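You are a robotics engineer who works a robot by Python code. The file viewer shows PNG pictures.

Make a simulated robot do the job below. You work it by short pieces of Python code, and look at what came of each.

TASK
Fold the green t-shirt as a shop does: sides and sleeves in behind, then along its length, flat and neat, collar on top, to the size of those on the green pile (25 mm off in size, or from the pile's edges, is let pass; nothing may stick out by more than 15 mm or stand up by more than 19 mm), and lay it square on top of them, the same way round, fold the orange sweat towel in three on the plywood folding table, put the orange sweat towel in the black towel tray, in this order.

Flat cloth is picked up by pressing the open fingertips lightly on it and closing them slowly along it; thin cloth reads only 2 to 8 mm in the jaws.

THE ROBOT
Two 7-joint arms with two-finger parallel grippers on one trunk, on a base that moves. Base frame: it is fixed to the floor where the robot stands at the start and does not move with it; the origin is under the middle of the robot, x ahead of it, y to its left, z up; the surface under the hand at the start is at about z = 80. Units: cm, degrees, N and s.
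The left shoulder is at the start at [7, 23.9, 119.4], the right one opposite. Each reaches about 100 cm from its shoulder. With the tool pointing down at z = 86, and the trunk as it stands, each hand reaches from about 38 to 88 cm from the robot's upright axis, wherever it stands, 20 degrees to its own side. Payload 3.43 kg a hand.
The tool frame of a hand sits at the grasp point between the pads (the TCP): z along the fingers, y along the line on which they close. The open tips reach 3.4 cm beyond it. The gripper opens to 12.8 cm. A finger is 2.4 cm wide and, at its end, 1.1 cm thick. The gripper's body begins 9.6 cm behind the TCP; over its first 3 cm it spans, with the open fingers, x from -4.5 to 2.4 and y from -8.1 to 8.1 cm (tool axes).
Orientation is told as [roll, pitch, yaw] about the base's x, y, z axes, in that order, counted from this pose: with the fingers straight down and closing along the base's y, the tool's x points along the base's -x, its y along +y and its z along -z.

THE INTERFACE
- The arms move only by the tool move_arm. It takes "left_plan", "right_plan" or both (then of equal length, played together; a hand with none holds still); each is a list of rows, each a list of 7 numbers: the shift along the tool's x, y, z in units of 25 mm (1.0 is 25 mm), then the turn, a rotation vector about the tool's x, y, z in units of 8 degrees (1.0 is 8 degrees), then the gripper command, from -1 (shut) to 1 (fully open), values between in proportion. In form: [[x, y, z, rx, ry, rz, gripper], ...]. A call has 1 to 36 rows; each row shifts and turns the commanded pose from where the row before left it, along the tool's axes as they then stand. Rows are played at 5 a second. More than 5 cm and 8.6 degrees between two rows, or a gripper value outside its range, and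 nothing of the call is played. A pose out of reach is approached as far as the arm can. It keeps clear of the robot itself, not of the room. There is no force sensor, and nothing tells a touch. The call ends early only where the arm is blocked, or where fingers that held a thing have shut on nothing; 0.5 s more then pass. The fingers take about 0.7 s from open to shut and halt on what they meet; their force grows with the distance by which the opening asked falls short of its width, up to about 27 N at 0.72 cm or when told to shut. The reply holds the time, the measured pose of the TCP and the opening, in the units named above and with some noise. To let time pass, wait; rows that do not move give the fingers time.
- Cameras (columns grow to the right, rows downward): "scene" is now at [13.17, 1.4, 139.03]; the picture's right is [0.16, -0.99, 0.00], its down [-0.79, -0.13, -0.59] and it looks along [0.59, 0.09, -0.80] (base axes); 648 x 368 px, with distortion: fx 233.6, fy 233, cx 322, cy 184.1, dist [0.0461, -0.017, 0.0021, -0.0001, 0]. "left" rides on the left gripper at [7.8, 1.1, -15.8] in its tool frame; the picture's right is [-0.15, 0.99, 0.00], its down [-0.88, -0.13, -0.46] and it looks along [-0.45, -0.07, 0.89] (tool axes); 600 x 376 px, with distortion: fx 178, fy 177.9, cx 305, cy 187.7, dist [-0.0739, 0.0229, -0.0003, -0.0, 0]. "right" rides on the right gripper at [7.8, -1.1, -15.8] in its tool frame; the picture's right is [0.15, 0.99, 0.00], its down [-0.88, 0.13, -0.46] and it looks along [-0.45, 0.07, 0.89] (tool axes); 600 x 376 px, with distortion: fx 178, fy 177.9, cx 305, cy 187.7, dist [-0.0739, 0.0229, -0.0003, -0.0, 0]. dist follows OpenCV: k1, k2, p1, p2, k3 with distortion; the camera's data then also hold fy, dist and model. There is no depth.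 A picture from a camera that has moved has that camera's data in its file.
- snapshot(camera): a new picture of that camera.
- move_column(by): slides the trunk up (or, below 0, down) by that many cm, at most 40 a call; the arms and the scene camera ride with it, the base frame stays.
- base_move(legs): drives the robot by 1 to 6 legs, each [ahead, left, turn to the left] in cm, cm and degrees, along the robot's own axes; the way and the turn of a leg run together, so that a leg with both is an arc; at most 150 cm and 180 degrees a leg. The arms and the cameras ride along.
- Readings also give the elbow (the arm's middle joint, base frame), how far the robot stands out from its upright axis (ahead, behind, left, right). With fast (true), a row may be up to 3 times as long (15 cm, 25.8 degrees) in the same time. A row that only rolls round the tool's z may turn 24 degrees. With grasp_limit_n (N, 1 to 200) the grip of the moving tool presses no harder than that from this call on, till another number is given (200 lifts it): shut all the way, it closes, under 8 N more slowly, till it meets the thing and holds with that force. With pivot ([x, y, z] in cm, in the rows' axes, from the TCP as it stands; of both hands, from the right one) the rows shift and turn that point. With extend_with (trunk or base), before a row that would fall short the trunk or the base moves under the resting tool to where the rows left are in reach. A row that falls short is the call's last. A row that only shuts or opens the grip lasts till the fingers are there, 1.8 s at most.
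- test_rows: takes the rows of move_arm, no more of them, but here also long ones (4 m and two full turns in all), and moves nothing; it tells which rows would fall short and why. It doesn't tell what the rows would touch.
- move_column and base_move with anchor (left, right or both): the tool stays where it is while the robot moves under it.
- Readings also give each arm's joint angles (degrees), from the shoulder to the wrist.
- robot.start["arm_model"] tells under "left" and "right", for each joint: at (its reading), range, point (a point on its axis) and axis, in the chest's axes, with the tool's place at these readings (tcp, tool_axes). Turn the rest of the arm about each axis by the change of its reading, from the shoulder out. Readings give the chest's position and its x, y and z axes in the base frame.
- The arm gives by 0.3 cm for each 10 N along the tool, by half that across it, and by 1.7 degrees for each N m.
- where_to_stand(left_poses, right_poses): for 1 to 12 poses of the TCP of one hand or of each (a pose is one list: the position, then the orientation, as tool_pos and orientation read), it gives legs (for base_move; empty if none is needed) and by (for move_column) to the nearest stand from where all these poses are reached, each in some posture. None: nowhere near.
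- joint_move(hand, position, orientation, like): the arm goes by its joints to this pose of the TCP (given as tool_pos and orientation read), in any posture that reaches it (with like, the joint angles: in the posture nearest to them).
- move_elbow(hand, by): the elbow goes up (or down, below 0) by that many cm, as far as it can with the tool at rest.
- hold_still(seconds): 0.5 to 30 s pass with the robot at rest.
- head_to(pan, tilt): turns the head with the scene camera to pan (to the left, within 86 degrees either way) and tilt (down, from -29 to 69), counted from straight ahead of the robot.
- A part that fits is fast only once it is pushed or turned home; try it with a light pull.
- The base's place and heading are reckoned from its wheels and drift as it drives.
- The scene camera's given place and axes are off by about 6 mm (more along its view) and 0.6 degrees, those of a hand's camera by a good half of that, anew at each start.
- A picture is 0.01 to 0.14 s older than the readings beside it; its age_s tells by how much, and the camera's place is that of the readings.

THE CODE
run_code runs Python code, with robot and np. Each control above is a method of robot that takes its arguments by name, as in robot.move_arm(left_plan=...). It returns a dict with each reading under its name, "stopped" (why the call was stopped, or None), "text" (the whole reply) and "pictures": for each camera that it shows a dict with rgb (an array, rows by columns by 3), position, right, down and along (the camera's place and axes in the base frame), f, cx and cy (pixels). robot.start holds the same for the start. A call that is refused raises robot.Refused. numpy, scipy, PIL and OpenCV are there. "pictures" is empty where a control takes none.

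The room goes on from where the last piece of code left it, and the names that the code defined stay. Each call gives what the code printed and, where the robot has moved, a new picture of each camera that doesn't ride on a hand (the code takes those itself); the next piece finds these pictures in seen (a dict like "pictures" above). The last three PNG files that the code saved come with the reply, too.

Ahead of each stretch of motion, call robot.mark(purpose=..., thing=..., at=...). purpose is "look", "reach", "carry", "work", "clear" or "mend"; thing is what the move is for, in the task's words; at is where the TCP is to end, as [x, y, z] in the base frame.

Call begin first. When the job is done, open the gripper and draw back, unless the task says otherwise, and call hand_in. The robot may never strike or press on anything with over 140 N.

Request:
begin()

```text
The code runs in /workdir/runs/start0.
time: 0.0
left_tool_pos: [41.13, 37.2, 112.81]
left_orientation: [-0.1, -0.1, 0.1]
left_grip_width: 12.8
left_joint angles: [-10.5, 127.3, 19.3, 128.5, 122.8, -72.1, 43.3]
left_elbow: [14.9, 57.4, 145.2]
right_tool_pos: [70.53, -3.27, 107.75]
right_orientation: [-0.1, 0.1, 0.0]
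right_grip_width: 12.8
right_joint angles: [95.9, 11.2, -80.1, 67.5, -89.0, 102.4, -123.1]
right_elbow: [49.4, -29.1, 124.3]
trunk travel left (down, up): [-67.4, 26.6]
robot x, y, heading: [-0.17, 0.26, -0.3]
stands out: [76.0, 30.0, 66.0, 37.0]
chest position: [0.45, 0.17, 119.34]
chest axes: [[1.0, 0.0, -0.0038], [0.0, 1.0, -0.0014], [0.0038, 0.0014, 1.0]]
head pan, tilt: [9.0, 53.4]
at 0 s; pictures: scene
```

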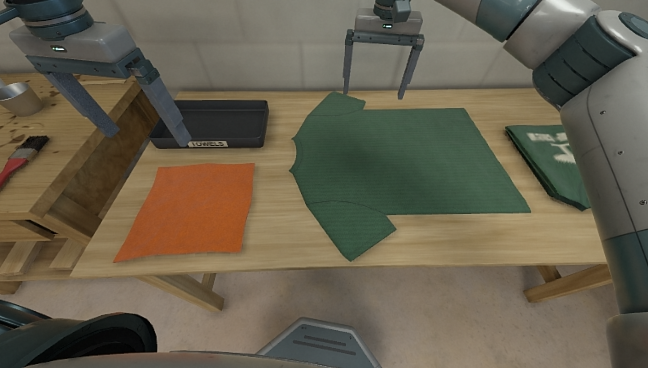

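```python
import cv2, json
from PIL import Image
print(robot.start.keys())
print(robot.start['text'])
print(robot.start['arm_model'])
P={}
for c in ['scene','left','right']:
    r=robot.snapshot(camera=c)
    p=r['pictures'][c]
    P[c]=p
    print(c,{k:v for k,v in p.items() if k!='rgb'})
    im=Image.fromarray(p['rgb']); im=im.resize((im.width*2,im.height*2),Image.LANCZOS); im.save(f'{c}0.png')
print(r.keys())
print([m for m in dir(robot) if not m.startswith('_')])
```

```text
dict_keys(['stopped', 'text', 'time', 'left_tool_pos', 'left_orientation', 'left_grip_width', 'left_joint angles', 'left_elbow', 'right_tool_pos', 'right_orientation', 'right_grip_width', 'right_joint angles', 'right_elbow', 'trunk travel left (down, up)', 'robot x, y, heading', 'stands out', 'chest position', 'chest axes', 'head pan, tilt', 'pictures', 'arm_model'])
time: 0.0
left_tool_pos: [41.13, 37.2, 112.81]
left_orientation: [-0.1, -0.1, 0.1]
left_grip_width: 12.8
left_joint angles: [-10.5, 127.3, 19.3, 128.5, 122.8, -72.1, 43.3]
left_elbow: [14.9, 57.4, 145.2]
right_tool_pos: [70.53, -3.27, 107.75]
right_orientation: [-0.1, 0.1, 0.0]
right_grip_width: 12.8
right_joint angles: [95.9, 11.2, -80.1, 67.5, -89.0, 102.4, -123.1]
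right_elbow: [49.4, -29.1, 124.3]
trunk travel left (down, up): [-67.4, 26.6]
robot x, y, heading: [-0.17, 0.26, -0.3]
stands out: [76.0, 30.0, 66.0, 37.0]
chest position: [0.45, 0.17, 119.34]
chest axes: [[1.0, 0.0, -0.0038], [0.0, 1.0, -0.0014], [0.0038, 0.0014, 1.0]]
head pan, tilt: [9.0, 53.4]
{'left': {'at': [-10.55, 127.26, 19.33, 128.52, 122.83, -72.12, 43.34], 'range': [[-66.0, 170.0], [-23.0, 147.0], [-147.0, 147.0], [2.0, 144.0], [-164.0, 164.0], [-115.0, 115.0], [-172.0, 172.0]], 'point': [[6.55, 16.16, 0.08], [6.55, 23.78, 0.09], [7.94, 34.0, 7.76], [14.38, 57.18, 25.95], [24.13, 51.78, 24.41], [40.06, 36.86, 17.51], [40.11, 36.86, 12.01]], 'axis': [[0.0, -1.0, -0.0014], [0.9838, 0.0003, -0.1793], [-0.1085, -0.795, -0.5968], [0.191, 0.5725, -0.7974], [-0.6957, 0.652, 0.3015], [-0.6854, -0.7281, -0.0069], [-0.009, -0.0011, 1.0]], 'slides': [False, False, False, False, False, False, False], 'tcp': [40.27, 36.88, -6.09], 'tool_axes': [[-1.0, -0.0012, -0.009], [-0.0012, 1.0, 0.001], [0.009, 0.0011, -1.0]]}, 'right': {'at': [95.91, 11.24, -80.06, 67.46, -88.98, 102.38, -123.14], 'range': [[-66.0, 170.0], [-23.0, 147.0], [-147.0, 147.0], [2.0, 144.0], [-164.0, 164.0], [-115.0, 115.0], [-172.0, 172.0]], 'point': [[6.55, -16.5, 0.04], [6.55, -24.11, 0.03], [19.08, -26.62, 1.37], [48.89, -29.31, 5.13], [57.35, -22.31, 7.56], [69.56, -3.6, 12.56], [69.59, -3.59, 7.06]], 'axis': [[0.0, -1.0, -0.0014], [0.1067, 0.0014, -0.9943], [0.9752, -0.195, 0.1044], [-0.1385, -0.1706, 0.9756], [0.5332, 0.8173, 0.2186], [-0.8369, 0.5473, -0.0048], [0.0064, 0.0011, -1.0]], 'slides': [False, False, False, False, False, False, False], 'tcp': [69.71, -3.58, -11.04], 'tool_axes': [[-1.0, 0.0006, -0.0064], [0.0006, 1.0, 0.0011], [0.0064, 0.0011, -1.0]]}}
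scene {'position': array([ 13.17,   1.4 , 139.03]), 'right': array([ 1.556e-01, -9.878e-01,  8.000e-04]), 'down': array([-0.7948, -0.1257, -0.5937]), 'along': array([ 0.5865,  0.0917, -0.8047]), 'f': 233.6, 'cx': 322.0, 'cy': 184.1, 'fy': 233.0, 'dist': array([ 0.0461, -0.017 ,  0.0021, -0.0001,  0.    ]), 'model': 'radial', 'age_s': 0.104}
left {'position': array([ 33.41,  38.32, 128.64]), 'right': array([ 1.460e-01,  9.893e-01, -3.000e-04]), 'down': array([ 0.8798, -0.1297,  0.4573]), 'along': array([ 0.4523, -0.0671, -0.8893]), 'f': 178.0, 'cx': 305.0, 'cy': 187.7, 'fy': 177.9, 'dist': array([-0.0739,  0.0229, -0.0003, -0.    ,  0.    ]), 'model': 'radial', 'age_s': 0.083}
right {'position': array([ 62.75,  -4.39, 123.61]), 'right': array([-1.451e-01,  9.894e-01, -5.000e-04]), 'down': array([0.8811, 0.1294, 0.4549]), 'along': array([ 0.4502,  0.0655, -0.8906]), 'f': 178.0, 'cx': 305.0, 'cy': 187.7, 'fy': 177.9, 'dist': array([-0.0739,  0.0229, -0.0003, -0.    ,  0.    ]), 'model': 'radial', 'age_s': 0.079}
dict_keys(['stopped', 'text', 'taken', 'pictures'])
['Refused', 'start']
at 0 s; pictures: scene0.png, left0.png, right0.png
```

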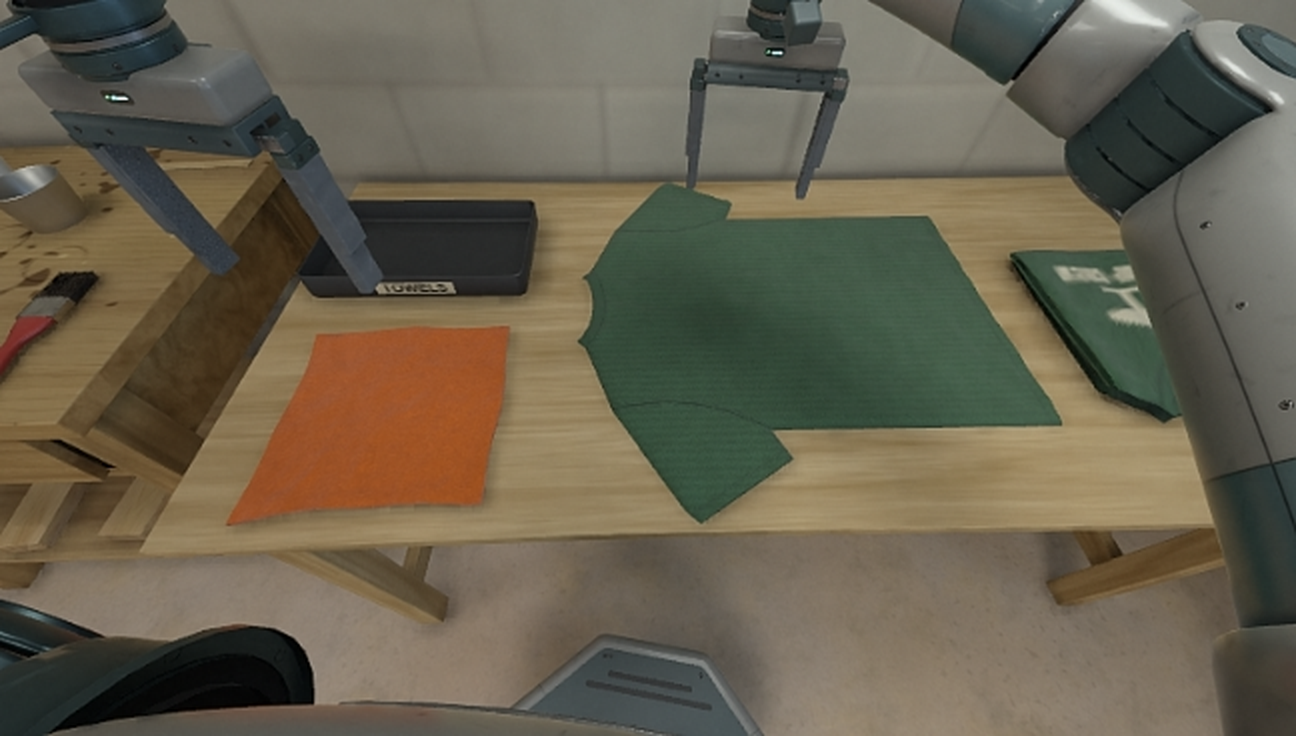

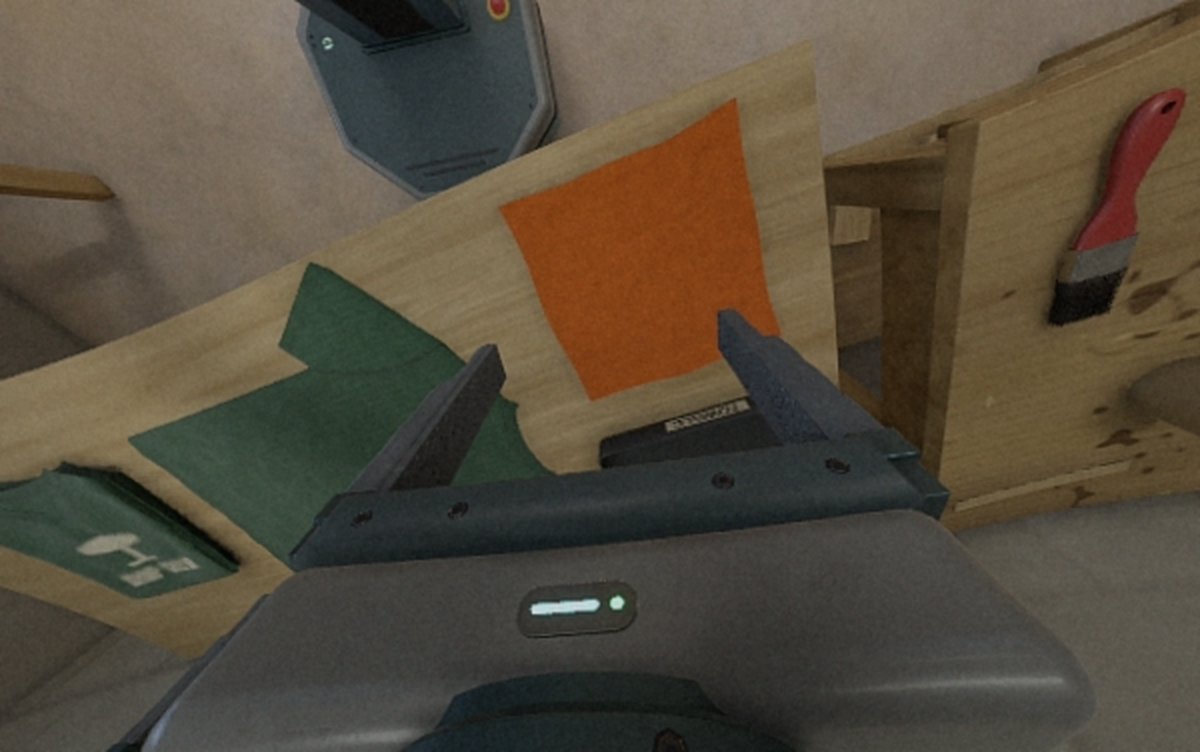

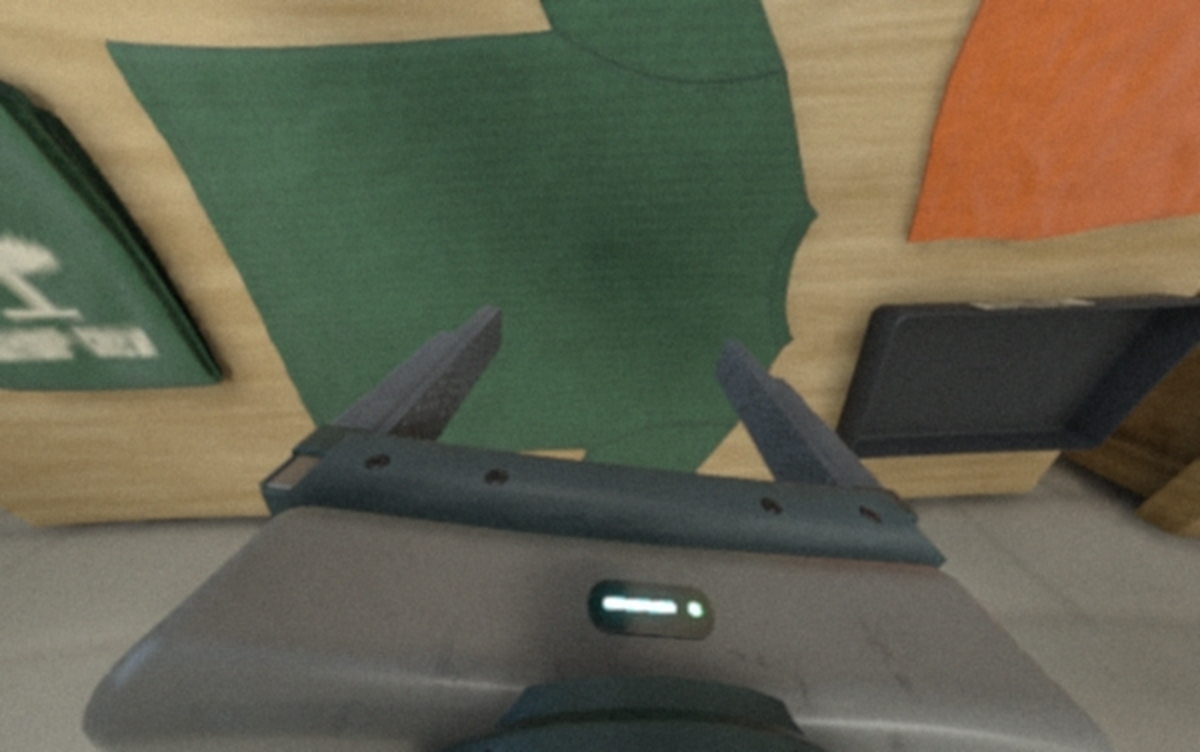

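```python
def K_(p): return np.array([[p['f'],0,p['cx']],[0,p.get('fy',p['f']),p['cy']],[0,0,1.]])
def R_(p): return np.array([p['right'],p['down'],p['along']],float)
def proj(p,X):
    X=np.asarray(X,float); sh=X.shape[:-1]
    c=(X.reshape(-1,3)-p['position'])@R_(p).T
    z=c[:,2]; x=c[:,0]/z; y=c[:,1]/z
    k1,k2,p1,p2,k3=p['dist']; r2=x*x+y*y
    d=1+k1*r2+k2*r2*r2+k3*r2**3
    xd=x*d+2*p1*x*y+p2*(r2+2*x*x); yd=y*d+p1*(r2+2*y*y)+2*p2*x*y
    u=p['f']*xd+p['cx']; v=p.get('fy',p['f'])*yd+p['cy']
    bad=(z<=0)|(r2>(3.3 if p['f']>200 else 7))
    u[bad]=-1e4; v[bad]=-1e4
    return np.stack([u,v],-1).reshape(sh+(2,))
def ray(p,uv):
    uv=np.asarray(uv,float).reshape(-1,1,2)
    n=cv2.undistortPointsIter(uv,K_(p),np.array(p['dist'],float),None,None,(3,100,1e-9)).reshape(-1,2)
    d=np.c_[n,np.ones(len(n))]@R_(p)
    return d/np.linalg.norm(d,axis=1,keepdims=True)
def hit(p,uv,z=80.):
    d=ray(p,uv); t=(z-p['position'][2])/d[:,2]
    return p['position']+d*t[:,None]
def tri(ps,uvs):
    A=np.zeros((3,3));b=np.zeros(3)
    for p,uv in zip(ps,uvs):
        d=ray(p,uv)[0]; M=np.eye(3)-np.outer(d,d); A+=M; b+=M@p['position']
    X=np.linalg.solve(A,b)
    return X,[np.round(proj(p,X)-uv,1) for p,uv in zip(ps,uvs)]
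def ortho(p,z=80.,xr=(20,115),yr=(-100,70),s=8,grid=10,name=None):
    xs=np.arange(xr[1],xr[0],-1/s); ys=np.arange(yr[1],yr[0],-1/s)
    Y,X=np.meshgrid(ys,xs)
    uv=proj(p,np.stack([X,Y,np.full_like(X,z)],-1)).astype(np.float32)
    im=cv2.remap(p['rgb'],uv[...,0],uv[...,1],cv2.INTER_CUBIC)
    raw=im.copy()
    if grid:
        ov=im.copy()
        for x in range(int(np.ceil(xr[0]/grid)*grid),int(xr[1])+1,grid):
            r=int(round((xr[1]-x)*s)); cv2.line(ov,(0,r),(im.shape[1],r),(255,255,255),1)
        for y in range(int(np.ceil(yr[0]/grid)*grid),int(yr[1])+1,grid):
            c=int(round((yr[1]-y)*s)); cv2.line(ov,(c,0),(c,im.shape[0]),(255,255,255),1)
        im=cv2.addWeighted(im,0.75,ov,0.25,0)
        for x in range(int(np.ceil(xr[0]/grid)*grid),int(xr[1])+1,grid):
            r=int(round((xr[1]-x)*s)); cv2.putText(im,str(x),(2,r-2),0,0.45,(255,255,0),1,cv2.LINE_AA)
        for y in range(int(np.ceil(yr[0]/grid)*grid),int(yr[1])+1,grid):
            c=int(round((yr[1]-y)*s)); cv2.putText(im,str(y),(c+2,12),0,0.45,(255,255,0),1,cv2.LINE_AA)
    if name: Image.fromarray(im).save(name)
    return raw
for c in P: ortho(P[c],name=f'o_{c}.png')
for nm,uvs in dict(hemnear=[(1061,425),(130,440),(107,42)],nearsleeveA=[(702,522),(311,263),None],nearsleeveB=[(793,458),(279,346),None],armpit=[(773,429),(309,369),(551,31)],towelFR=[(509,327),(592,401),(909,241)],towelNR=[(483,503),(500,208),None],towelNL=[(227,525),(736,98),None],collarN=[(579,342),(517,404),(817,213)],collarF=[(583,277),None,(792,339)],tableNL=[(140,553),(808,40),None],pile=[(1012,254),(238,566),(221,378)]).items():
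    ps=[P[c] for c,u in zip(['scene','left','right'],uvs) if u]; us=[(np.array(u)+0.5)/2-0.5 for u in uvs if u]
    X,e=tri(ps,us); print(nm,X.round(1),e,[hit(p,u)[0,:2].round(1) for p,u in zip(ps,us)])
```

```text
hemnear [ 57.1 -52.4  80. ] [array([ 1.9, -3.7]), array([-1.4, -3.1]), array([7.4, 4.5])] [array([ 55.7, -51.4]), array([ 58.4, -53. ]), array([ 56.8, -53.2])]
nearsleeveA [34.2 -3.  80.2] [array([ 1.2, -2.5]), array([ 0.3, -2.5])] [array([33.6, -2.7]), array([34.8, -3.6])]
nearsleeveB [ 44.9 -14.5  80.3] [array([ 0.9, -2.1]), array([ 0.4, -2. ])] [array([ 44.4, -14.3]), array([ 45.5, -15.3])]
armpit [ 49.2 -12.   80.1] [array([ 1.2, -2.2]), array([ 0.2, -2.2]), array([0.7, 0.6])] [array([ 48.5, -11.7]), array([ 49.9, -12.6]), array([ 49.1, -12.2])]
towelFR [61.5 31.4 80.4] [array([ 1.3, -1.1]), array([ 0.7, -1.3]), array([ 0.6, -0.4])] [array([61.3, 31.9]), array([62.2, 31.1]), array([61.6, 31.7])]
towelNR [32.1 24.8 80.6] [array([ 1.6, -1.9]), array([ 0.5, -2.4])] [array([31.8, 25.3]), array([32.6, 24.4])]
towelNL [24.9 53.9 80.9] [array([ 2.9, -1.5]), array([ 1.5, -2.9])] [array([24.6, 55.2]), array([25.2, 53.9])]
collarN [60.5 19.3 80. ] [array([ 1.1, -1.3]), array([ 0.6, -1.4]), array([ 0.6, -0.3])] [array([59.9, 19.6]), array([61., 19.]), array([60.6, 19.2])]
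collarF [76.3 22.8 78.8] [array([0.3, 0.3]), array([0.5, 0.3])] [array([75.1, 22.5]), array([75.8, 21.9])]
tableNL [20.6 61.9 80.5] [array([ 4.1, -1.7]), array([ 2.6, -4.1])] [array([20.1, 63. ]), array([21. , 61.6])]
pile [ 92.3 -54.9  81.5] [array([ 1.4, -1.2]), array([-0.7, -0.5]), array([3.2, 0.1])] [array([ 93.5, -55.7]), array([ 94.5, -57.7]), array([ 93.5, -57.6])]
at 0 s; pictures: o_scene.png, o_left.png, o_right.png
```

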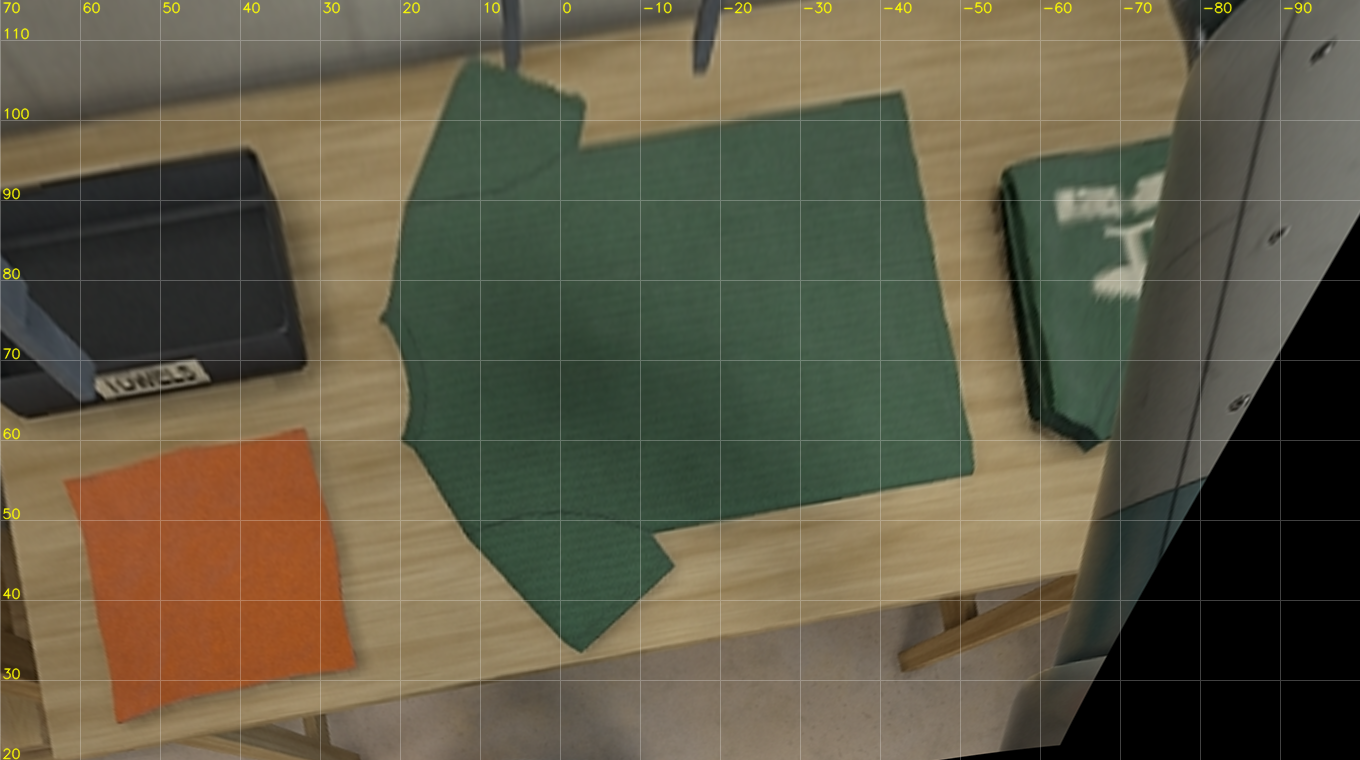

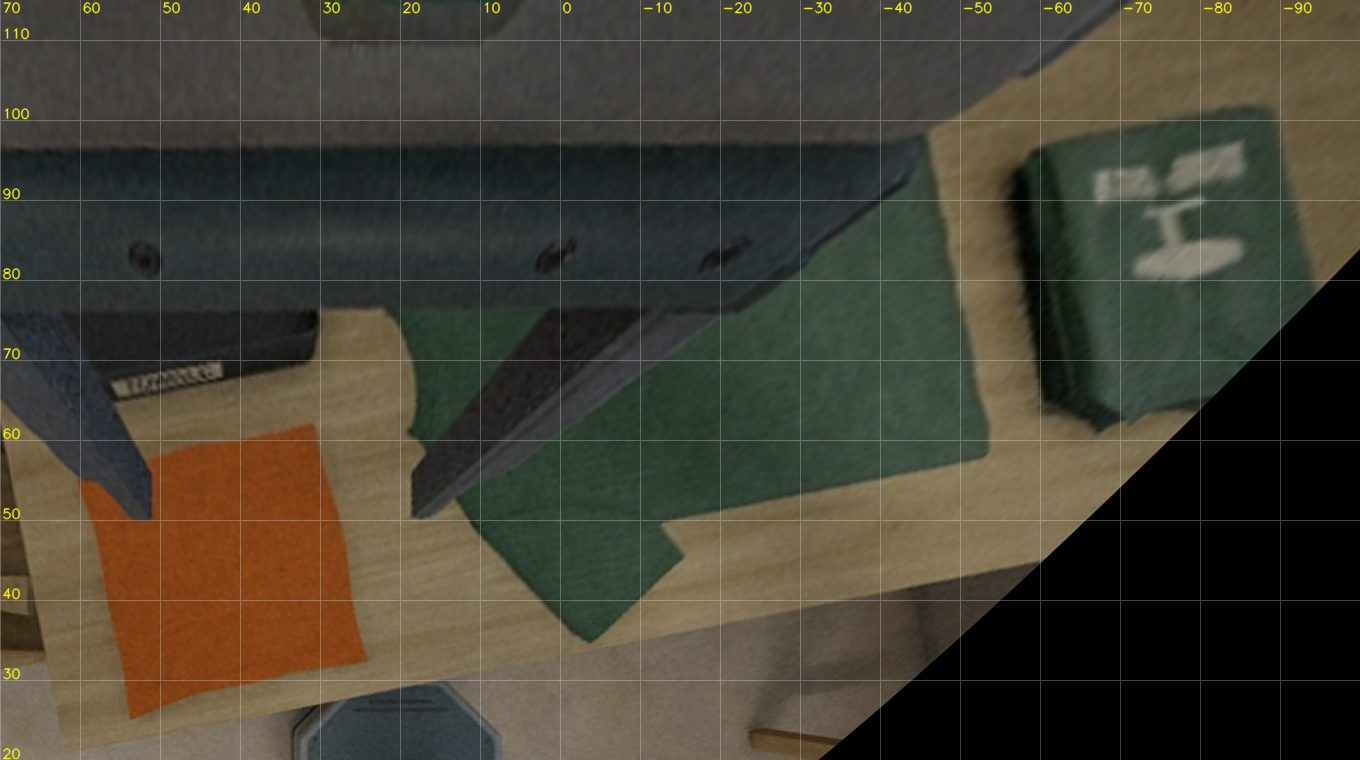

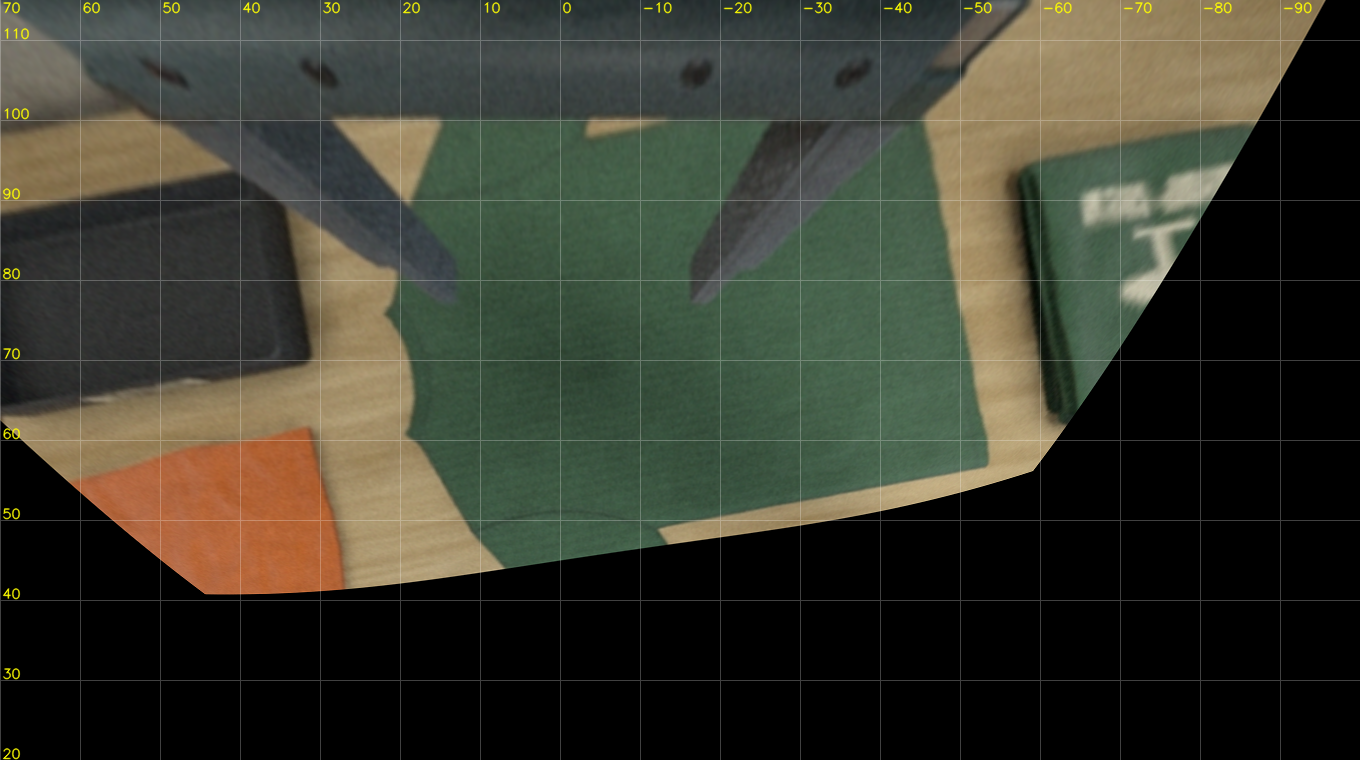

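```python
def snap(c,n=6):
    ims=[];pos=[]
    for i in range(n):
        p=robot.snapshot(camera=c)['pictures'][c]; ims.append(p['rgb'].astype(np.float32))
    p=dict(p); p['rgb']=np.clip(np.mean(ims,0)+.5,0,255).astype(np.uint8); return p
def crop(p,box,s,name,gain=1.):
    im=Image.fromarray(np.clip(p['rgb']*float(gain),0,255).astype(np.uint8)).crop(box); im.resize((int(im.width*s),int(im.height*s)),Image.BICUBIC).save(name)
for c in P: P[c]=snap(c,8)
TH=np.radians(10.7); Rt=np.array([[np.cos(TH),np.sin(TH),0],[-np.sin(TH),np.cos(TH),0],[0,0,1]])
def T(X): return np.asarray(X,float)@Rt.T     # base -> table axes (u,v,z)
def B(U): return np.asarray(U,float)@Rt
print('feet',T(hit(P['scene'],[(221,311),(528,302)],0)).round(1), T(hit(P['left'],[(56,98)],0)).round(1))
for z in (15,20,25,30): print(z,'column',hit(P['left'],[(184,27),(233,15)],z).round(1).tolist(),'base front',hit(P['left'],[(211,98),(269,72)],z).round(1).tolist(),hit(P['scene'],[(302,317),(352,327)],z).round(1).tolist())
crop(P['left'],(0,200,150,320),8,'a.png',1.6)
crop(P['scene'],(270,70,648,290),3.5,'b.png',1.3)
crop(P['left'],(130,0,420,220),4,'c.png',1.6)
```

```text
feet [[  35.2   50.7    0. ]
 [  35.3 -110.6    0. ]] [[ -15.8 -125.7    0. ]]
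15 column [[-9.1, -17.9, 15.0], [-9.6, 8.4, 15.0]] base front [[24.7, -16.1, 15.0], [17.4, 20.6, 15.0]] [[27.1, 12.8, 15.0], [26.8, -10.2, 15.0]]
20 column [[-7.2, -15.4, 20.0], [-7.7, 9.7, 20.0]] base front [[25.0, -13.7, 20.0], [18.1, 21.4, 20.0]] [[26.5, 12.3, 20.0], [26.3, -9.7, 20.0]]
25 column [[-5.4, -13.0, 25.0], [-5.8, 11.1, 25.0]] base front [[25.4, -11.3, 25.0], [18.8, 22.2, 25.0]] [[25.9, 11.9, 25.0], [25.7, -9.3, 25.0]]
30 column [[-3.5, -10.5, 30.0], [-3.9, 12.4, 30.0]] base front [[25.8, -8.9, 30.0], [19.5, 22.9, 30.0]] [[25.4, 11.4, 30.0], [25.2, -8.8, 30.0]]
at 0 s; pictures: a.png, b.png, c.png
```

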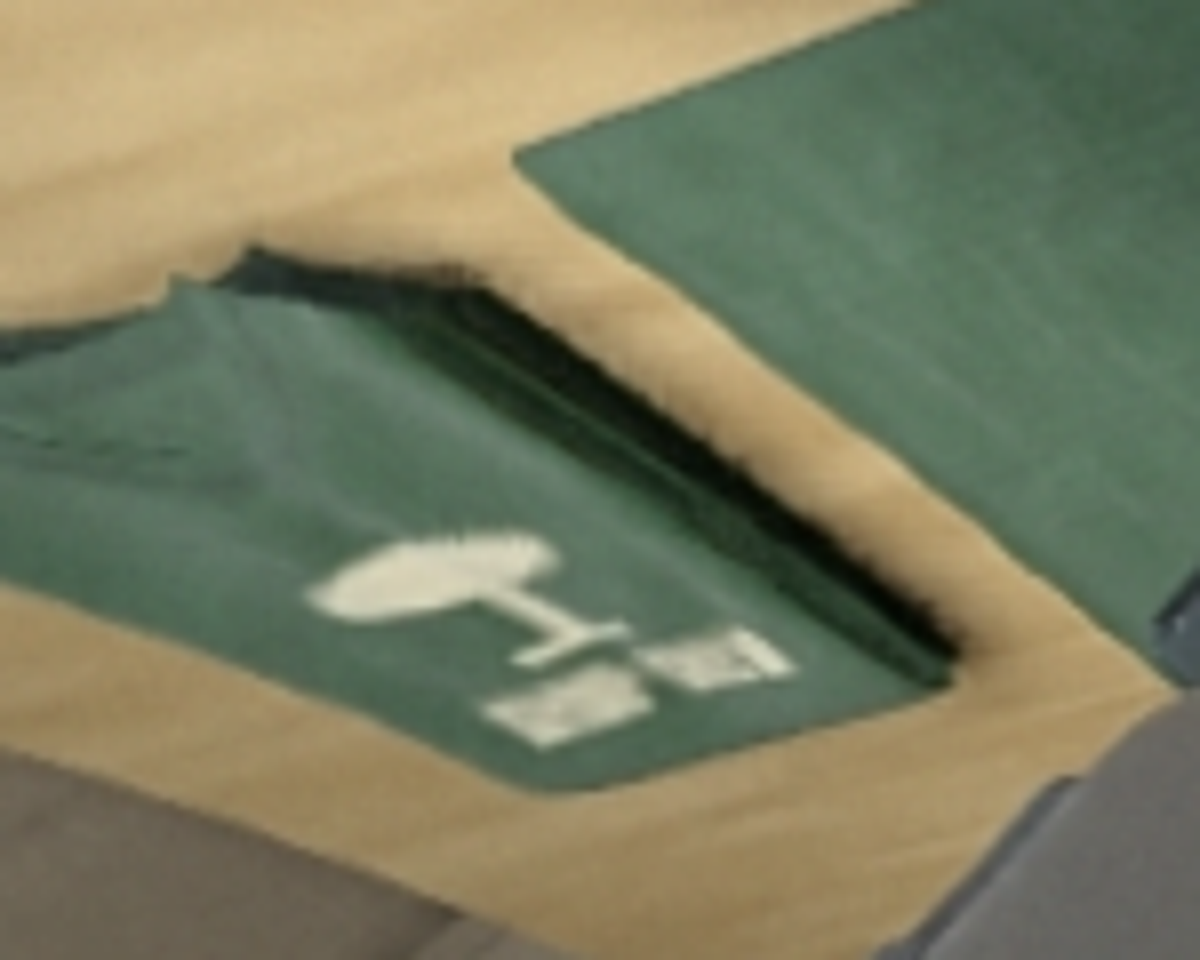

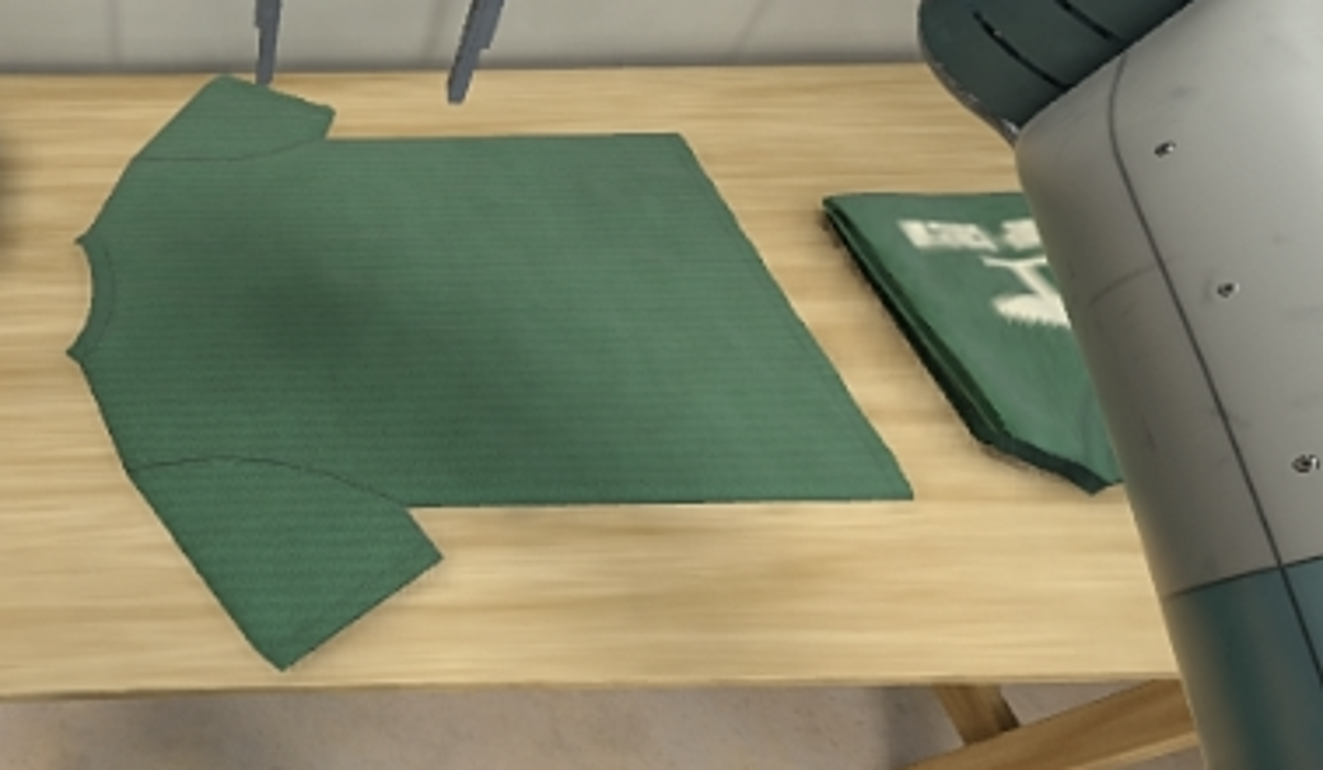

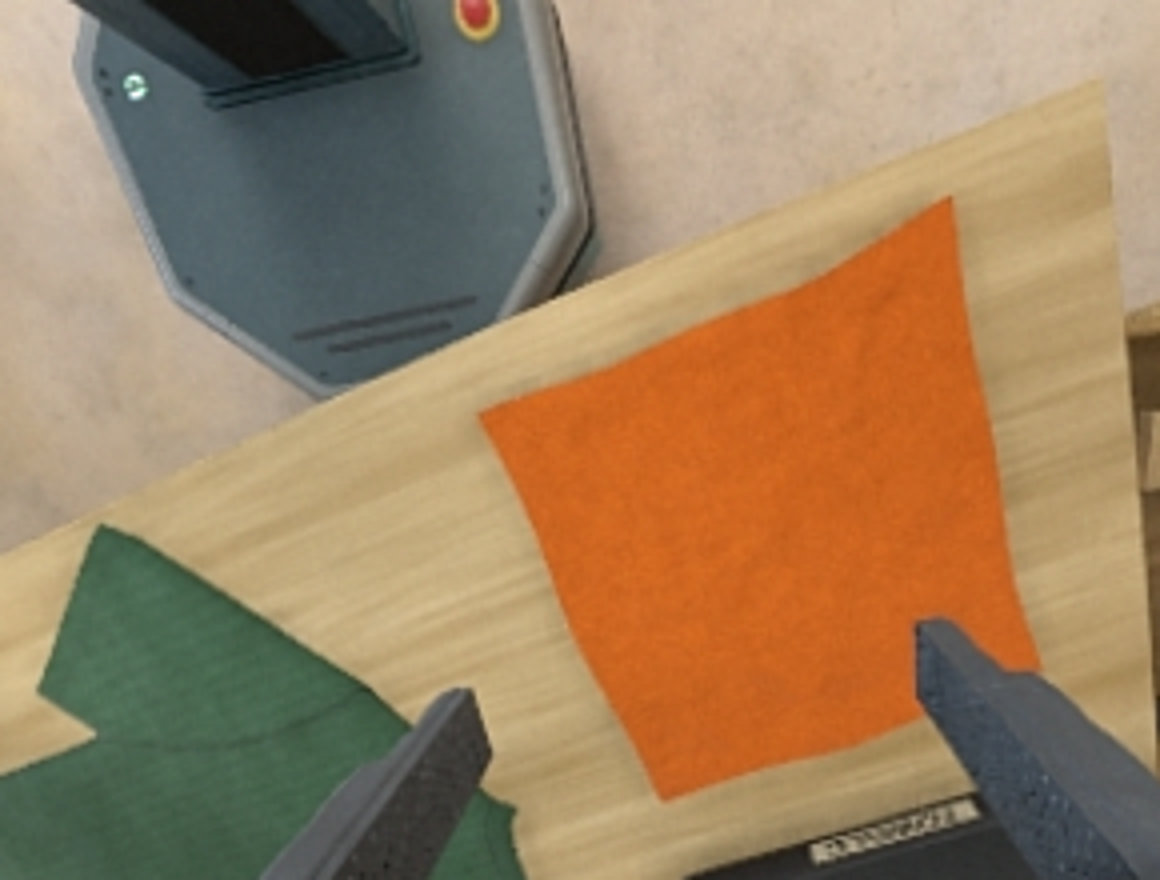

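```python
from scipy.spatial.transform import Rotation as Ro, Slerp
from scipy.optimize import least_squares
AM=robot.start['arm_model']
R0=np.array([[-1,0,0],[0,1,0],[0,0,-1.]])
def Rori(o): return Ro.from_euler('xyz',o,degrees=True).as_matrix()@R0
def ori(R): return Ro.from_matrix(R@R0.T).as_euler('xyz',degrees=True)
def rot(ax,deg): 
    ax=np.asarray(ax,float); return Ro.from_rotvec(ax/np.linalg.norm(ax)*np.radians(deg)).as_matrix()
def fk(h,q):
    m=AM[h]; R=np.eye(3); t=np.zeros(3); pts=[]
    for i in range(7):
        p=np.array(m['point'][i]); pts.append(R@p+t)
        Ri=rot(m['axis'][i],q[i]-m['at'][i]); t=R@(p-Ri@p)+t; R=R@Ri
    return R@np.array(m['tcp'])+t, R@np.array(m['tool_axes']).T, np.array(pts)
def ik(h,p,R,q0,w=0.02):
    lo,hi=np.array(AM[h]['range']).T; lo=lo+3; hi=hi-3; q0=np.clip(q0,lo+.1,hi-.1)
    def f(q):
        a,b,_=fk(h,q); return np.r_[a-p,np.degrees(Ro.from_matrix(b@R.T).as_rotvec())*.5,(q-q0)*w*0.1]
    s=least_squares(f,q0,bounds=(lo,hi),max_nfev=60); return s.x,np.linalg.norm(s.fun[:6])
# tool frame in table axes: yaw about z, then lean: tilt>0 = fingers point to +u
def RT(tilt=0,yaw=0,roll=0): return rot([0,1,0],-tilt)@rot([1,0,0],roll)@rot([0,0,1],yaw)@R0
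def chk(h,poses,stand,zc=119.3,hd=0,q0=None,n=4):
    q=np.array(AM[h]['at']) if q0 is None else np.array(q0); Rh=rot([0,0,1],-hd); out=[]
    for p,R in poses:
        pc=Rh@(np.array(p)-[stand[0],stand[1],zc]); q,e=ik(h,pc,Rh@R,q)
        out.append((round(e,1),q.round().astype(int).tolist(),(Rh.T@fk(h,q)[2][3]+[stand[0],stand[1],zc]).round().tolist()))
    return out
for st,zc in [((0,-33),119),((-8,-33),119),((0,-33),130),((-8,-33),130)]:
    print('stand',st,zc)
    for o in chk('left',[((36,-11,84),RT(20)),((45,-11,100),RT(0)),((57,-11,103),RT(-20)),((77,-11,85),RT(-45)),((77,-11,85),RT(-60))],st,zc): print(' L',o)
    for o in chk('right',[((48,-58,84),RT(30)),((57,-58,91),RT(-20)),((66,-58,85),RT(-45)),((66,-58,85),RT(-60))],st,zc): print(' R',o)
```

```text
stand (0, -33) 119
 L (np.float64(7.7), [-63, 144, 24, 141, 46, -43, 115], [39.0, 15.0, 133.0])
 L (np.float64(0.0), [-50, 139, 46, 131, 105, -61, 75], [34.0, 17.0, 139.0])
 L (np.float64(2.1), [-63, 144, 58, 95, 126, -84, 47], [40.0, 14.0, 134.0])
 L (np.float64(26.2), [-63, 144, 37, 85, 138, -67, 27], [40.0, 14.0, 133.0])
 L (np.float64(30.5), [-63, 144, 36, 84, 145, -75, 26], [40.0, 14.0, 133.0])
 R (np.float64(0.0), [63, 57, -89, 141, -146, 85, -94], [30.0, -91.0, 107.0])
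 R (np.float64(0.0), [73, 38, -72, 91, -87, 110, -127], [41.0, -81.0, 110.0])
 R (np.float64(1.5), [84, 9, -128, 23, -48, 112, -169], [49.0, -61.0, 112.0])
 R (np.float64(6.5), [86, 9, -144, 31, -31, 112, -169], [49.0, -62.0, 114.0])
stand (-8, -33) 119
 L (np.float64(3.0), [-63, 144, 27, 141, 42, -49, 119], [31.0, 15.0, 133.0])
 L (np.float64(0.0), [-59, 140, 54, 116, 106, -68, 65], [29.0, 16.0, 136.0])
 L (np.float64(6.7), [-63, 144, 57, 87, 126, -82, 40], [32.0, 14.0, 134.0])
 L (np.float64(31.3), [-63, 144, 38, 82, 137, -64, 25], [32.0, 14.0, 133.0])
 L (np.float64(35.7), [-63, 144, 37, 80, 144, -72, 25], [32.0, 14.0, 133.0])
 R (np.float64(0.0), [66, 53, -87, 128, -140, 79, -101], [24.0, -90.0, 108.0])
 R (np.float64(0.0), [76, 30, -72, 69, -93, 112, -140], [36.0, -76.0, 111.0])
 R (np.float64(7.6), [82, 8, -108, 17, -68, 112, -169], [41.0, -60.0, 112.0])
 R (np.float64(12.3), [85, 7, -141, 22, -34, 112, -169], [41.0, -60.0, 113.0])
stand (0, -33) 130
 L (np.float64(11.7), [-63, 144, 10, 141, 20, -35, 131], [39.0, 15.0, 143.0])
 L (np.float64(0.0), [-61, 144, 39, 130, 88, -50, 84], [39.0, 14.0, 145.0])
 L (np.float64(5.4), [-63, 144, 44, 101, 124, -66, 44], [40.0, 14.0, 144.0])
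 L (np.float64(31.0), [-63, 144, 29, 91, 138, -54, 25], [40.0, 15.0, 144.0])
 L (np.float64(35.2), [-63, 144, 29, 89, 144, -62, 24], [40.0, 15.0, 144.0])
 R (np.float64(0.0), [52, 54, -94, 130, -160, 76, -93], [28.0, -90.0, 113.0])
 R (np.float64(0.0), [64, 37, -73, 86, -96, 103, -132], [40.0, -80.0, 115.0])
 R (np.float64(3.7), [69, 8, -86, 18, -90, 111, -169], [47.0, -60.0, 115.0])
 R (np.float64(8.3), [73, 7, -125, 19, -51, 112, -169], [47.0, -60.0, 116.0])
stand (-8, -33) 130
 L (np.float64(10.7), [-63, 144, 14, 136, 26, -35, 126], [31.0, 15.0, 143.0])
 L (np.float64(1.2), [-63, 144, 41, 117, 97, -51, 69], [32.0, 14.0, 144.0])
 L (np.float64(9.6), [-63, 144, 44, 94, 126, -65, 38], [32.0, 14.0, 144.0])
 L (np.float64(35.8), [-63, 144, 31, 87, 137, -53, 24], [32.0, 15.0, 144.0])
 L (np.float64(40.0), [-63, 144, 30, 86, 143, -61, 23], [32.0, 15.0, 144.0])
 R (np.float64(0.0), [56, 50, -91, 118, -152, 70, -100], [23.0, -88.0, 113.0])
 R (np.float64(0.0), [67, 27, -72, 64, -100, 104, -145], [35.0, -74.0, 116.0])
 R (np.float64(9.7), [72, 8, -87, 16, -90, 106, -169], [39.0, -59.0, 117.0])
 R (np.float64(14.2), [73, 7, -103, 15, -73, 112, -169], [39.0, -59.0, 117.0])
at 0 s; pictures: none, as the robot has not moved
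```

```python
# fast FK + damped IK with joint-limit centring
def rodr(a,th):
    Kx=np.array([[0,-a[2],a[1]],[a[2],0,-a[0]],[-a[1],a[0],0]]); return np.eye(3)+np.sin(th)*Kx+(1-np.cos(th))*Kx@Kx
AX={h:np.array(AM[h]['axis'])/np.linalg.norm(AM[h]['axis'],axis=1,keepdims=True) for h in AM}
PT={h:np.array(AM[h]['point']) for h in AM}; AT={h:np.array(AM[h]['at']) for h in AM}
LO,HI=np.array(AM['left']['range']).T
def fk2(h,q):
    R=np.eye(3); t=np.zeros(3); pts=np.zeros((7,3)); axs=np.zeros((7,3)); d=np.radians(q-AT[h])
    for i in range(7):
        p=PT[h][i]; pts[i]=R@p+t; axs[i]=R@AX[h][i]
        Ri=rodr(AX[h][i],d[i]); t=R@(p-Ri@p)+t; R=R@Ri
    return R@np.array(AM[h]['tcp'])+t,R@np.array(AM[h]['tool_axes']).T,pts,axs
def ik2(h,p,R,q,it=80,null=1.):
    q=np.array(q,float)
    for k in range(it):
        a,b,pts,axs=fk2(h,q)
        e=np.r_[p-a,30*Ro.from_matrix(R@b.T).as_rotvec()]
        J=np.r_[np.cross(axs,a-pts).T,30*axs.T]
        Jp=J.T@np.linalg.inv(J@J.T+1.0*np.eye(6))
        g=(np.exp(-(q-LO)/15)-np.exp(-(HI-q)/15))*null*(k<it-15)
        dq=np.degrees(Jp@e)+(np.eye(7)-Jp@J)@g*12
        dq*=min(1,12/np.abs(dq).max()); q=np.clip(q+dq,LO+1,HI-1)
    a,b,pts,axs=fk2(h,q)
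    return q,np.linalg.norm(np.r_[p-a,30*Ro.from_matrix(R@b.T).as_rotvec()]),pts
def chk(h,poses,stand,zc=119.3,hd=0,q0=None,pr=True):
    q=np.array(q0,float); Rh=rot([0,0,1],-hd); o=np.array([stand[0],stand[1],zc]); out=[]
    for p,R in poses:
        q,e,pts=ik2(h,Rh@(np.array(p)-o),Rh@R,q); out.append((q,e,pts@Rh+o))
        if pr: print('  ',h[0],np.round(p).tolist(),'err %.1f'%e,'margin %d'%np.minimum(q-LO,HI-q).min(),q.round().astype(int).tolist(),'elbow',(pts[3]@Rh+o).round().tolist())
    return out
rng=np.random.default_rng(0)
for h,p in [('left',[50,30,-33]),('right',[50,-30,-33])]:
    sols=[]
    for i in range(40):
        q,e,pts=ik2(h,np.array(p,float),RT(0),rng.uniform(LO,HI),it=150)
        if e<.3 and all(np.abs(q-s).max()>25 for s in sols): sols.append(q); print(h,q.round(),pts[3].round())
```

```text
left [  84.   57.  -99.  119.  -99.   80. -117.] [32. 58. -3.]
left [ -61.  139.   30.  119.  -88.   46. -114.] [37. 51. 14.]
left [-61. 139.  30. 119.  92. -46.  66.] [37. 51. 14.]
left [ 83.  57. -97. 119.  80. -81.  63.] [32. 58. -3.]
right [  86.   57. -101.  120.   81.  -79.   64.] [ 33. -58.  -2.]
right [-61. 139.  31. 120.  92. -46.  66.] [ 37. -51.  14.]
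right [  87.   57. -102.  120.  -99.   78. -116.] [ 33. -58.  -2.]
right [ -61.  139.   31.  120.  -88.   46. -114.] [ 37. -51.  14.]
at 0 s; pictures: none, as the robot has not moved
```

```python
QA=[84,57,-99,119,80,-81,63]; QB=[87,57,-102,120,-99,78,-116]
for zc in (119.3,):
  for st in [(-2,-30),(-8,-30)]:
    print('near pick',st,zc)
    chk('left',[((36,-11,84),RT(0)),((36,-11,83.5),RT(20)),((36,-11,83.3),RT(30)),((52,-11,100),RT(0)),((57,-11,102),RT(-10))],st,zc,q0=QA)
    chk('right',[((48,-58,84),RT(30)),((48,-58,83),RT(40)),((57,-58,91),RT(-10))],st,zc,q0=QB)
  for st in [(12,-30),(18,-30),(22,-30)]:
    print('near place, far',st,zc)
    chk('left',[((57,-11,102),RT(-10)),((78,-11,85),RT(-30)),((80,-11,85),RT(-45)),((104,-11,83.5),RT(0)),((104,-11,83.5),RT(15)),((84,-11,102),RT(20)),((61,-11,85),RT(45))],st,zc,q0=QA)
    chk('right',[((57,-58,91),RT(-10)),((67,-58,85),RT(-45)),((92,-58,84),RT(-15)),((92,-58,84),RT(0)),((74,-58,85),RT(45))],st,zc,q0=QB)
```

```text
near pick (-2, -30) 119.3
   l [36, -11, 84] err 0.0 margin 4 [82, 46, -105, 139, 70, -81, 96] elbow [36.0, 22.0, 114.0]
   l [36.0, -11.0, 84.0] err 6.4 margin 1 [76, 45, -110, 143, 41, -91, 110] elbow [36.0, 22.0, 111.0]
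   l [36.0, -11.0, 83.0] err 9.5 margin 1 [70, 44, -112, 143, 24, -100, 112] elbow [35.0, 21.0, 107.0]
   l [52, -11, 100] err 0.0 margin 30 [105, 41, -104, 114, 99, -82, 71] elbow [38.0, 19.0, 128.0]
   l [57, -11, 102] err 0.0 margin 27 [107, 34, -107, 95, 112, -87, 56] elbow [40.0, 15.0, 129.0]
   r [48, -58, 84] err 0.0 margin 7 [68, 61, -95, 137, -145, 77, -96] elbow [27.0, -90.0, 110.0]
   r [48, -58, 83] err 0.0 margin 1 [49, 61, -80, 139, -162, 80, -98] elbow [23.0, -90.0, 104.0]
   r [57, -58, 91] err 0.0 margin 29 [94, 44, -104, 95, -81, 85, -130] elbow [38.0, -81.0, 121.0]
near pick (-8, -30) 119.3
   l [36, -11, 84] err 0.0 margin 14 [83, 45, -103, 129, 75, -79, 87] elbow [31.0, 22.0, 115.0]
   l [36.0, -11.0, 84.0] err 0.0 margin 2 [78, 46, -106, 141, 46, -85, 101] elbow [30.0, 22.0, 112.0]
   l [36.0, -11.0, 83.0] err 1.9 margin 1 [72, 45, -107, 143, 30, -91, 104] elbow [29.0, 22.0, 109.0]
   l [52, -11, 100] err 0.0 margin 32 [104, 37, -104, 102, 100, -83, 62] elbow [34.0, 17.0, 127.0]
   l [57, -11, 102] err 0.0 margin 25 [105, 29, -108, 80, 112, -89, 48] elbow [36.0, 12.0, 129.0]
   r [48, -58, 84] err 0.0 margin 16 [73, 57, -96, 127, -140, 72, -100] elbow [23.0, -88.0, 111.0]
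   r [48, -58, 83] err 0.0 margin 7 [59, 58, -86, 130, -157, 74, -99] elbow [20.0, -89.0, 106.0]
   r [57, -58, 91] err 0.0 margin 28 [93, 38, -104, 81, -79, 86, -139] elbow [34.0, -78.0, 121.0]
near place, far (12, -30) 119.3
   l [57, -11, 102] err 0.0 margin 21 [109, 43, -104, 123, 111, -84, 76] elbow [50.0, 21.0, 129.0]
   l [78, -11, 85] err 0.0 margin 16 [86, 16, -110, 47, 116, -98, 29] elbow [60.0, 3.0, 115.0]
   l [80, -11, 85] err 4.6 margin 1 [78, -2, -109, 3, 113, -114, 6] elbow [60.0, -11.0, 110.0]
   l [104.0, -11.0, 84.0] err 9.1 margin 1 [81, -2, -106, 3, 108, -78, 5] elbow [61.0, -11.0, 112.0]
   l [104.0, -11.0, 84.0] err 4.0 margin 1 [80, -2, -102, 3, 101, -64, 5] elbow [60.0, -11.0, 111.0]
   l [84, -11, 102] err 63.0 margin 1 [120, 30, -132, 100, 88, -46, -171] elbow [53.0, 13.0, 137.0]
   l [61, -11, 85] err 27.3 margin 1 [118, 0, -146, 143, 9, -73, -171] elbow [58.0, -8.0, 137.0]
   r [57, -58, 91] err 0.0 margin 21 [94, 55, -105, 123, -85, 83, -113] elbow [46.0, -87.0, 121.0]
   r [67, -58, 85] err 0.0 margin 12 [87, 30, -116, 67, -56, 102, -148] elbow [57.0, -73.0, 116.0]
   r [92, -58, 84] err 4.9 margin 6 [83, 11, -105, 19, -74, 92, -166] elbow [61.0, -59.0, 114.0]
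   r [92, -58, 84] err 0.0 margin 10 [82, 20, -96, 38, -88, 79, -161] elbow [60.0, -65.0, 114.0]
   r [74, -58, 85] err 0.0 margin 6 [64, 56, -88, 123, -158, 69, -99] elbow [43.0, -88.0, 108.0]
near place, far (18, -30) 119.3
   l [57, -11, 102] err 0.0 margin 10 [109, 45, -102, 133, 111, -83, 84] elbow [55.0, 22.0, 129.0]
   l [78, -11, 85] err 0.0 margin 22 [87, 25, -109, 69, 116, -93, 41] elbow [65.0, 9.0, 117.0]
   l [80, -11, 85] err 0.0 margin 5 [83, 12, -116, 39, 126, -110, 25] elbow [67.0, -0.0, 113.0]
   l [104.0, -11.0, 84.0] err 3.5 margin 13 [83, 3, -109, 15, 108, -77, 11] elbow [67.0, -7.0, 113.0]
   l [104.0, -11.0, 84.0] err 0.0 margin 35 [81, 13, -94, 37, 83, -66, 27] elbow [67.0, -0.0, 113.0]
   l [84, -11, 102] err 0.0 margin 37 [102, 39, -99, 106, 80, -78, 68] elbow [59.0, 18.0, 126.0]
   l [61, -11, 85] err 7.2 margin 1 [58, 46, -102, 143, 5, -104, 100] elbow [52.0, 22.0, 102.0]
   r [57, -58, 91] err 0.0 margin 10 [93, 59, -104, 134, -87, 84, -106] elbow [49.0, -89.0, 120.0]
   r [67, -58, 85] err 0.0 margin 17 [87, 37, -115, 83, -58, 97, -139] elbow [60.0, -78.0, 116.0]
   r [92, -58, 84] err 0.0 margin 9 [83, 19, -100, 37, -80, 92, -163] elbow [66.0, -65.0, 114.0]
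   r [92, -58, 84] err 0.0 margin 25 [84, 31, -99, 64, -89, 77, -147] elbow [63.0, -73.0, 115.0]
   r [74, -58, 85] err 0.0 margin 1 [57, 59, -84, 133, -162, 75, -98] elbow [45.0, -89.0, 106.0]
near place, far (22, -30) 119.3
   l [57, -11, 102] err 0.0 margin 3 [109, 46, -101, 140, 111, -82, 90] elbow [59.0, 22.0, 129.0]
   l [78, -11, 85] err 0.0 margin 25 [88, 29, -109, 80, 115, -90, 47] elbow [67.0, 12.0, 117.0]
   l [80, -11, 85] err 0.0 margin 11 [85, 19, -115, 57, 127, -103, 34] elbow [70.0, 5.0, 115.0]
   l [104.0, -11.0, 84.0] err 0.0 margin 15 [81, 4, -94, 18, 92, -80, 14] elbow [71.0, -6.0, 113.0]
   l [104.0, -11.0, 84.0] err 0.0 margin 43 [80, 21, -92, 56, 76, -68, 39] elbow [69.0, 6.0, 112.0]
   l [84, -11, 102] err 0.0 margin 30 [103, 41, -100, 114, 79, -79, 74] elbow [62.0, 20.0, 127.0]
   l [61, -11, 85] err 11.4 margin 1 [49, 46, -99, 143, -2, -111, 95] elbow [53.0, 22.0, 98.0]
   r [57, -58, 91] err 0.0 margin 3 [92, 61, -104, 140, -88, 84, -102] elbow [52.0, -90.0, 119.0]
   r [67, -58, 85] err 0.0 margin 20 [87, 41, -114, 92, -59, 95, -134] elbow [63.0, -80.0, 116.0]
   r [92, -58, 84] err 0.0 margin 19 [85, 27, -103, 56, -78, 88, -152] elbow [68.0, -71.0, 115.0]
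   r [92, -58, 84] err 0.0 margin 32 [85, 36, -101, 76, -91, 76, -140] elbow [65.0, -77.0, 116.0]
   r [74, -58, 85] err 1.8 margin 1 [50, 61, -79, 139, -163, 79, -98] elbow [47.0, -90.0, 105.0]
at 0 s; pictures: none, as the robot has not moved
```

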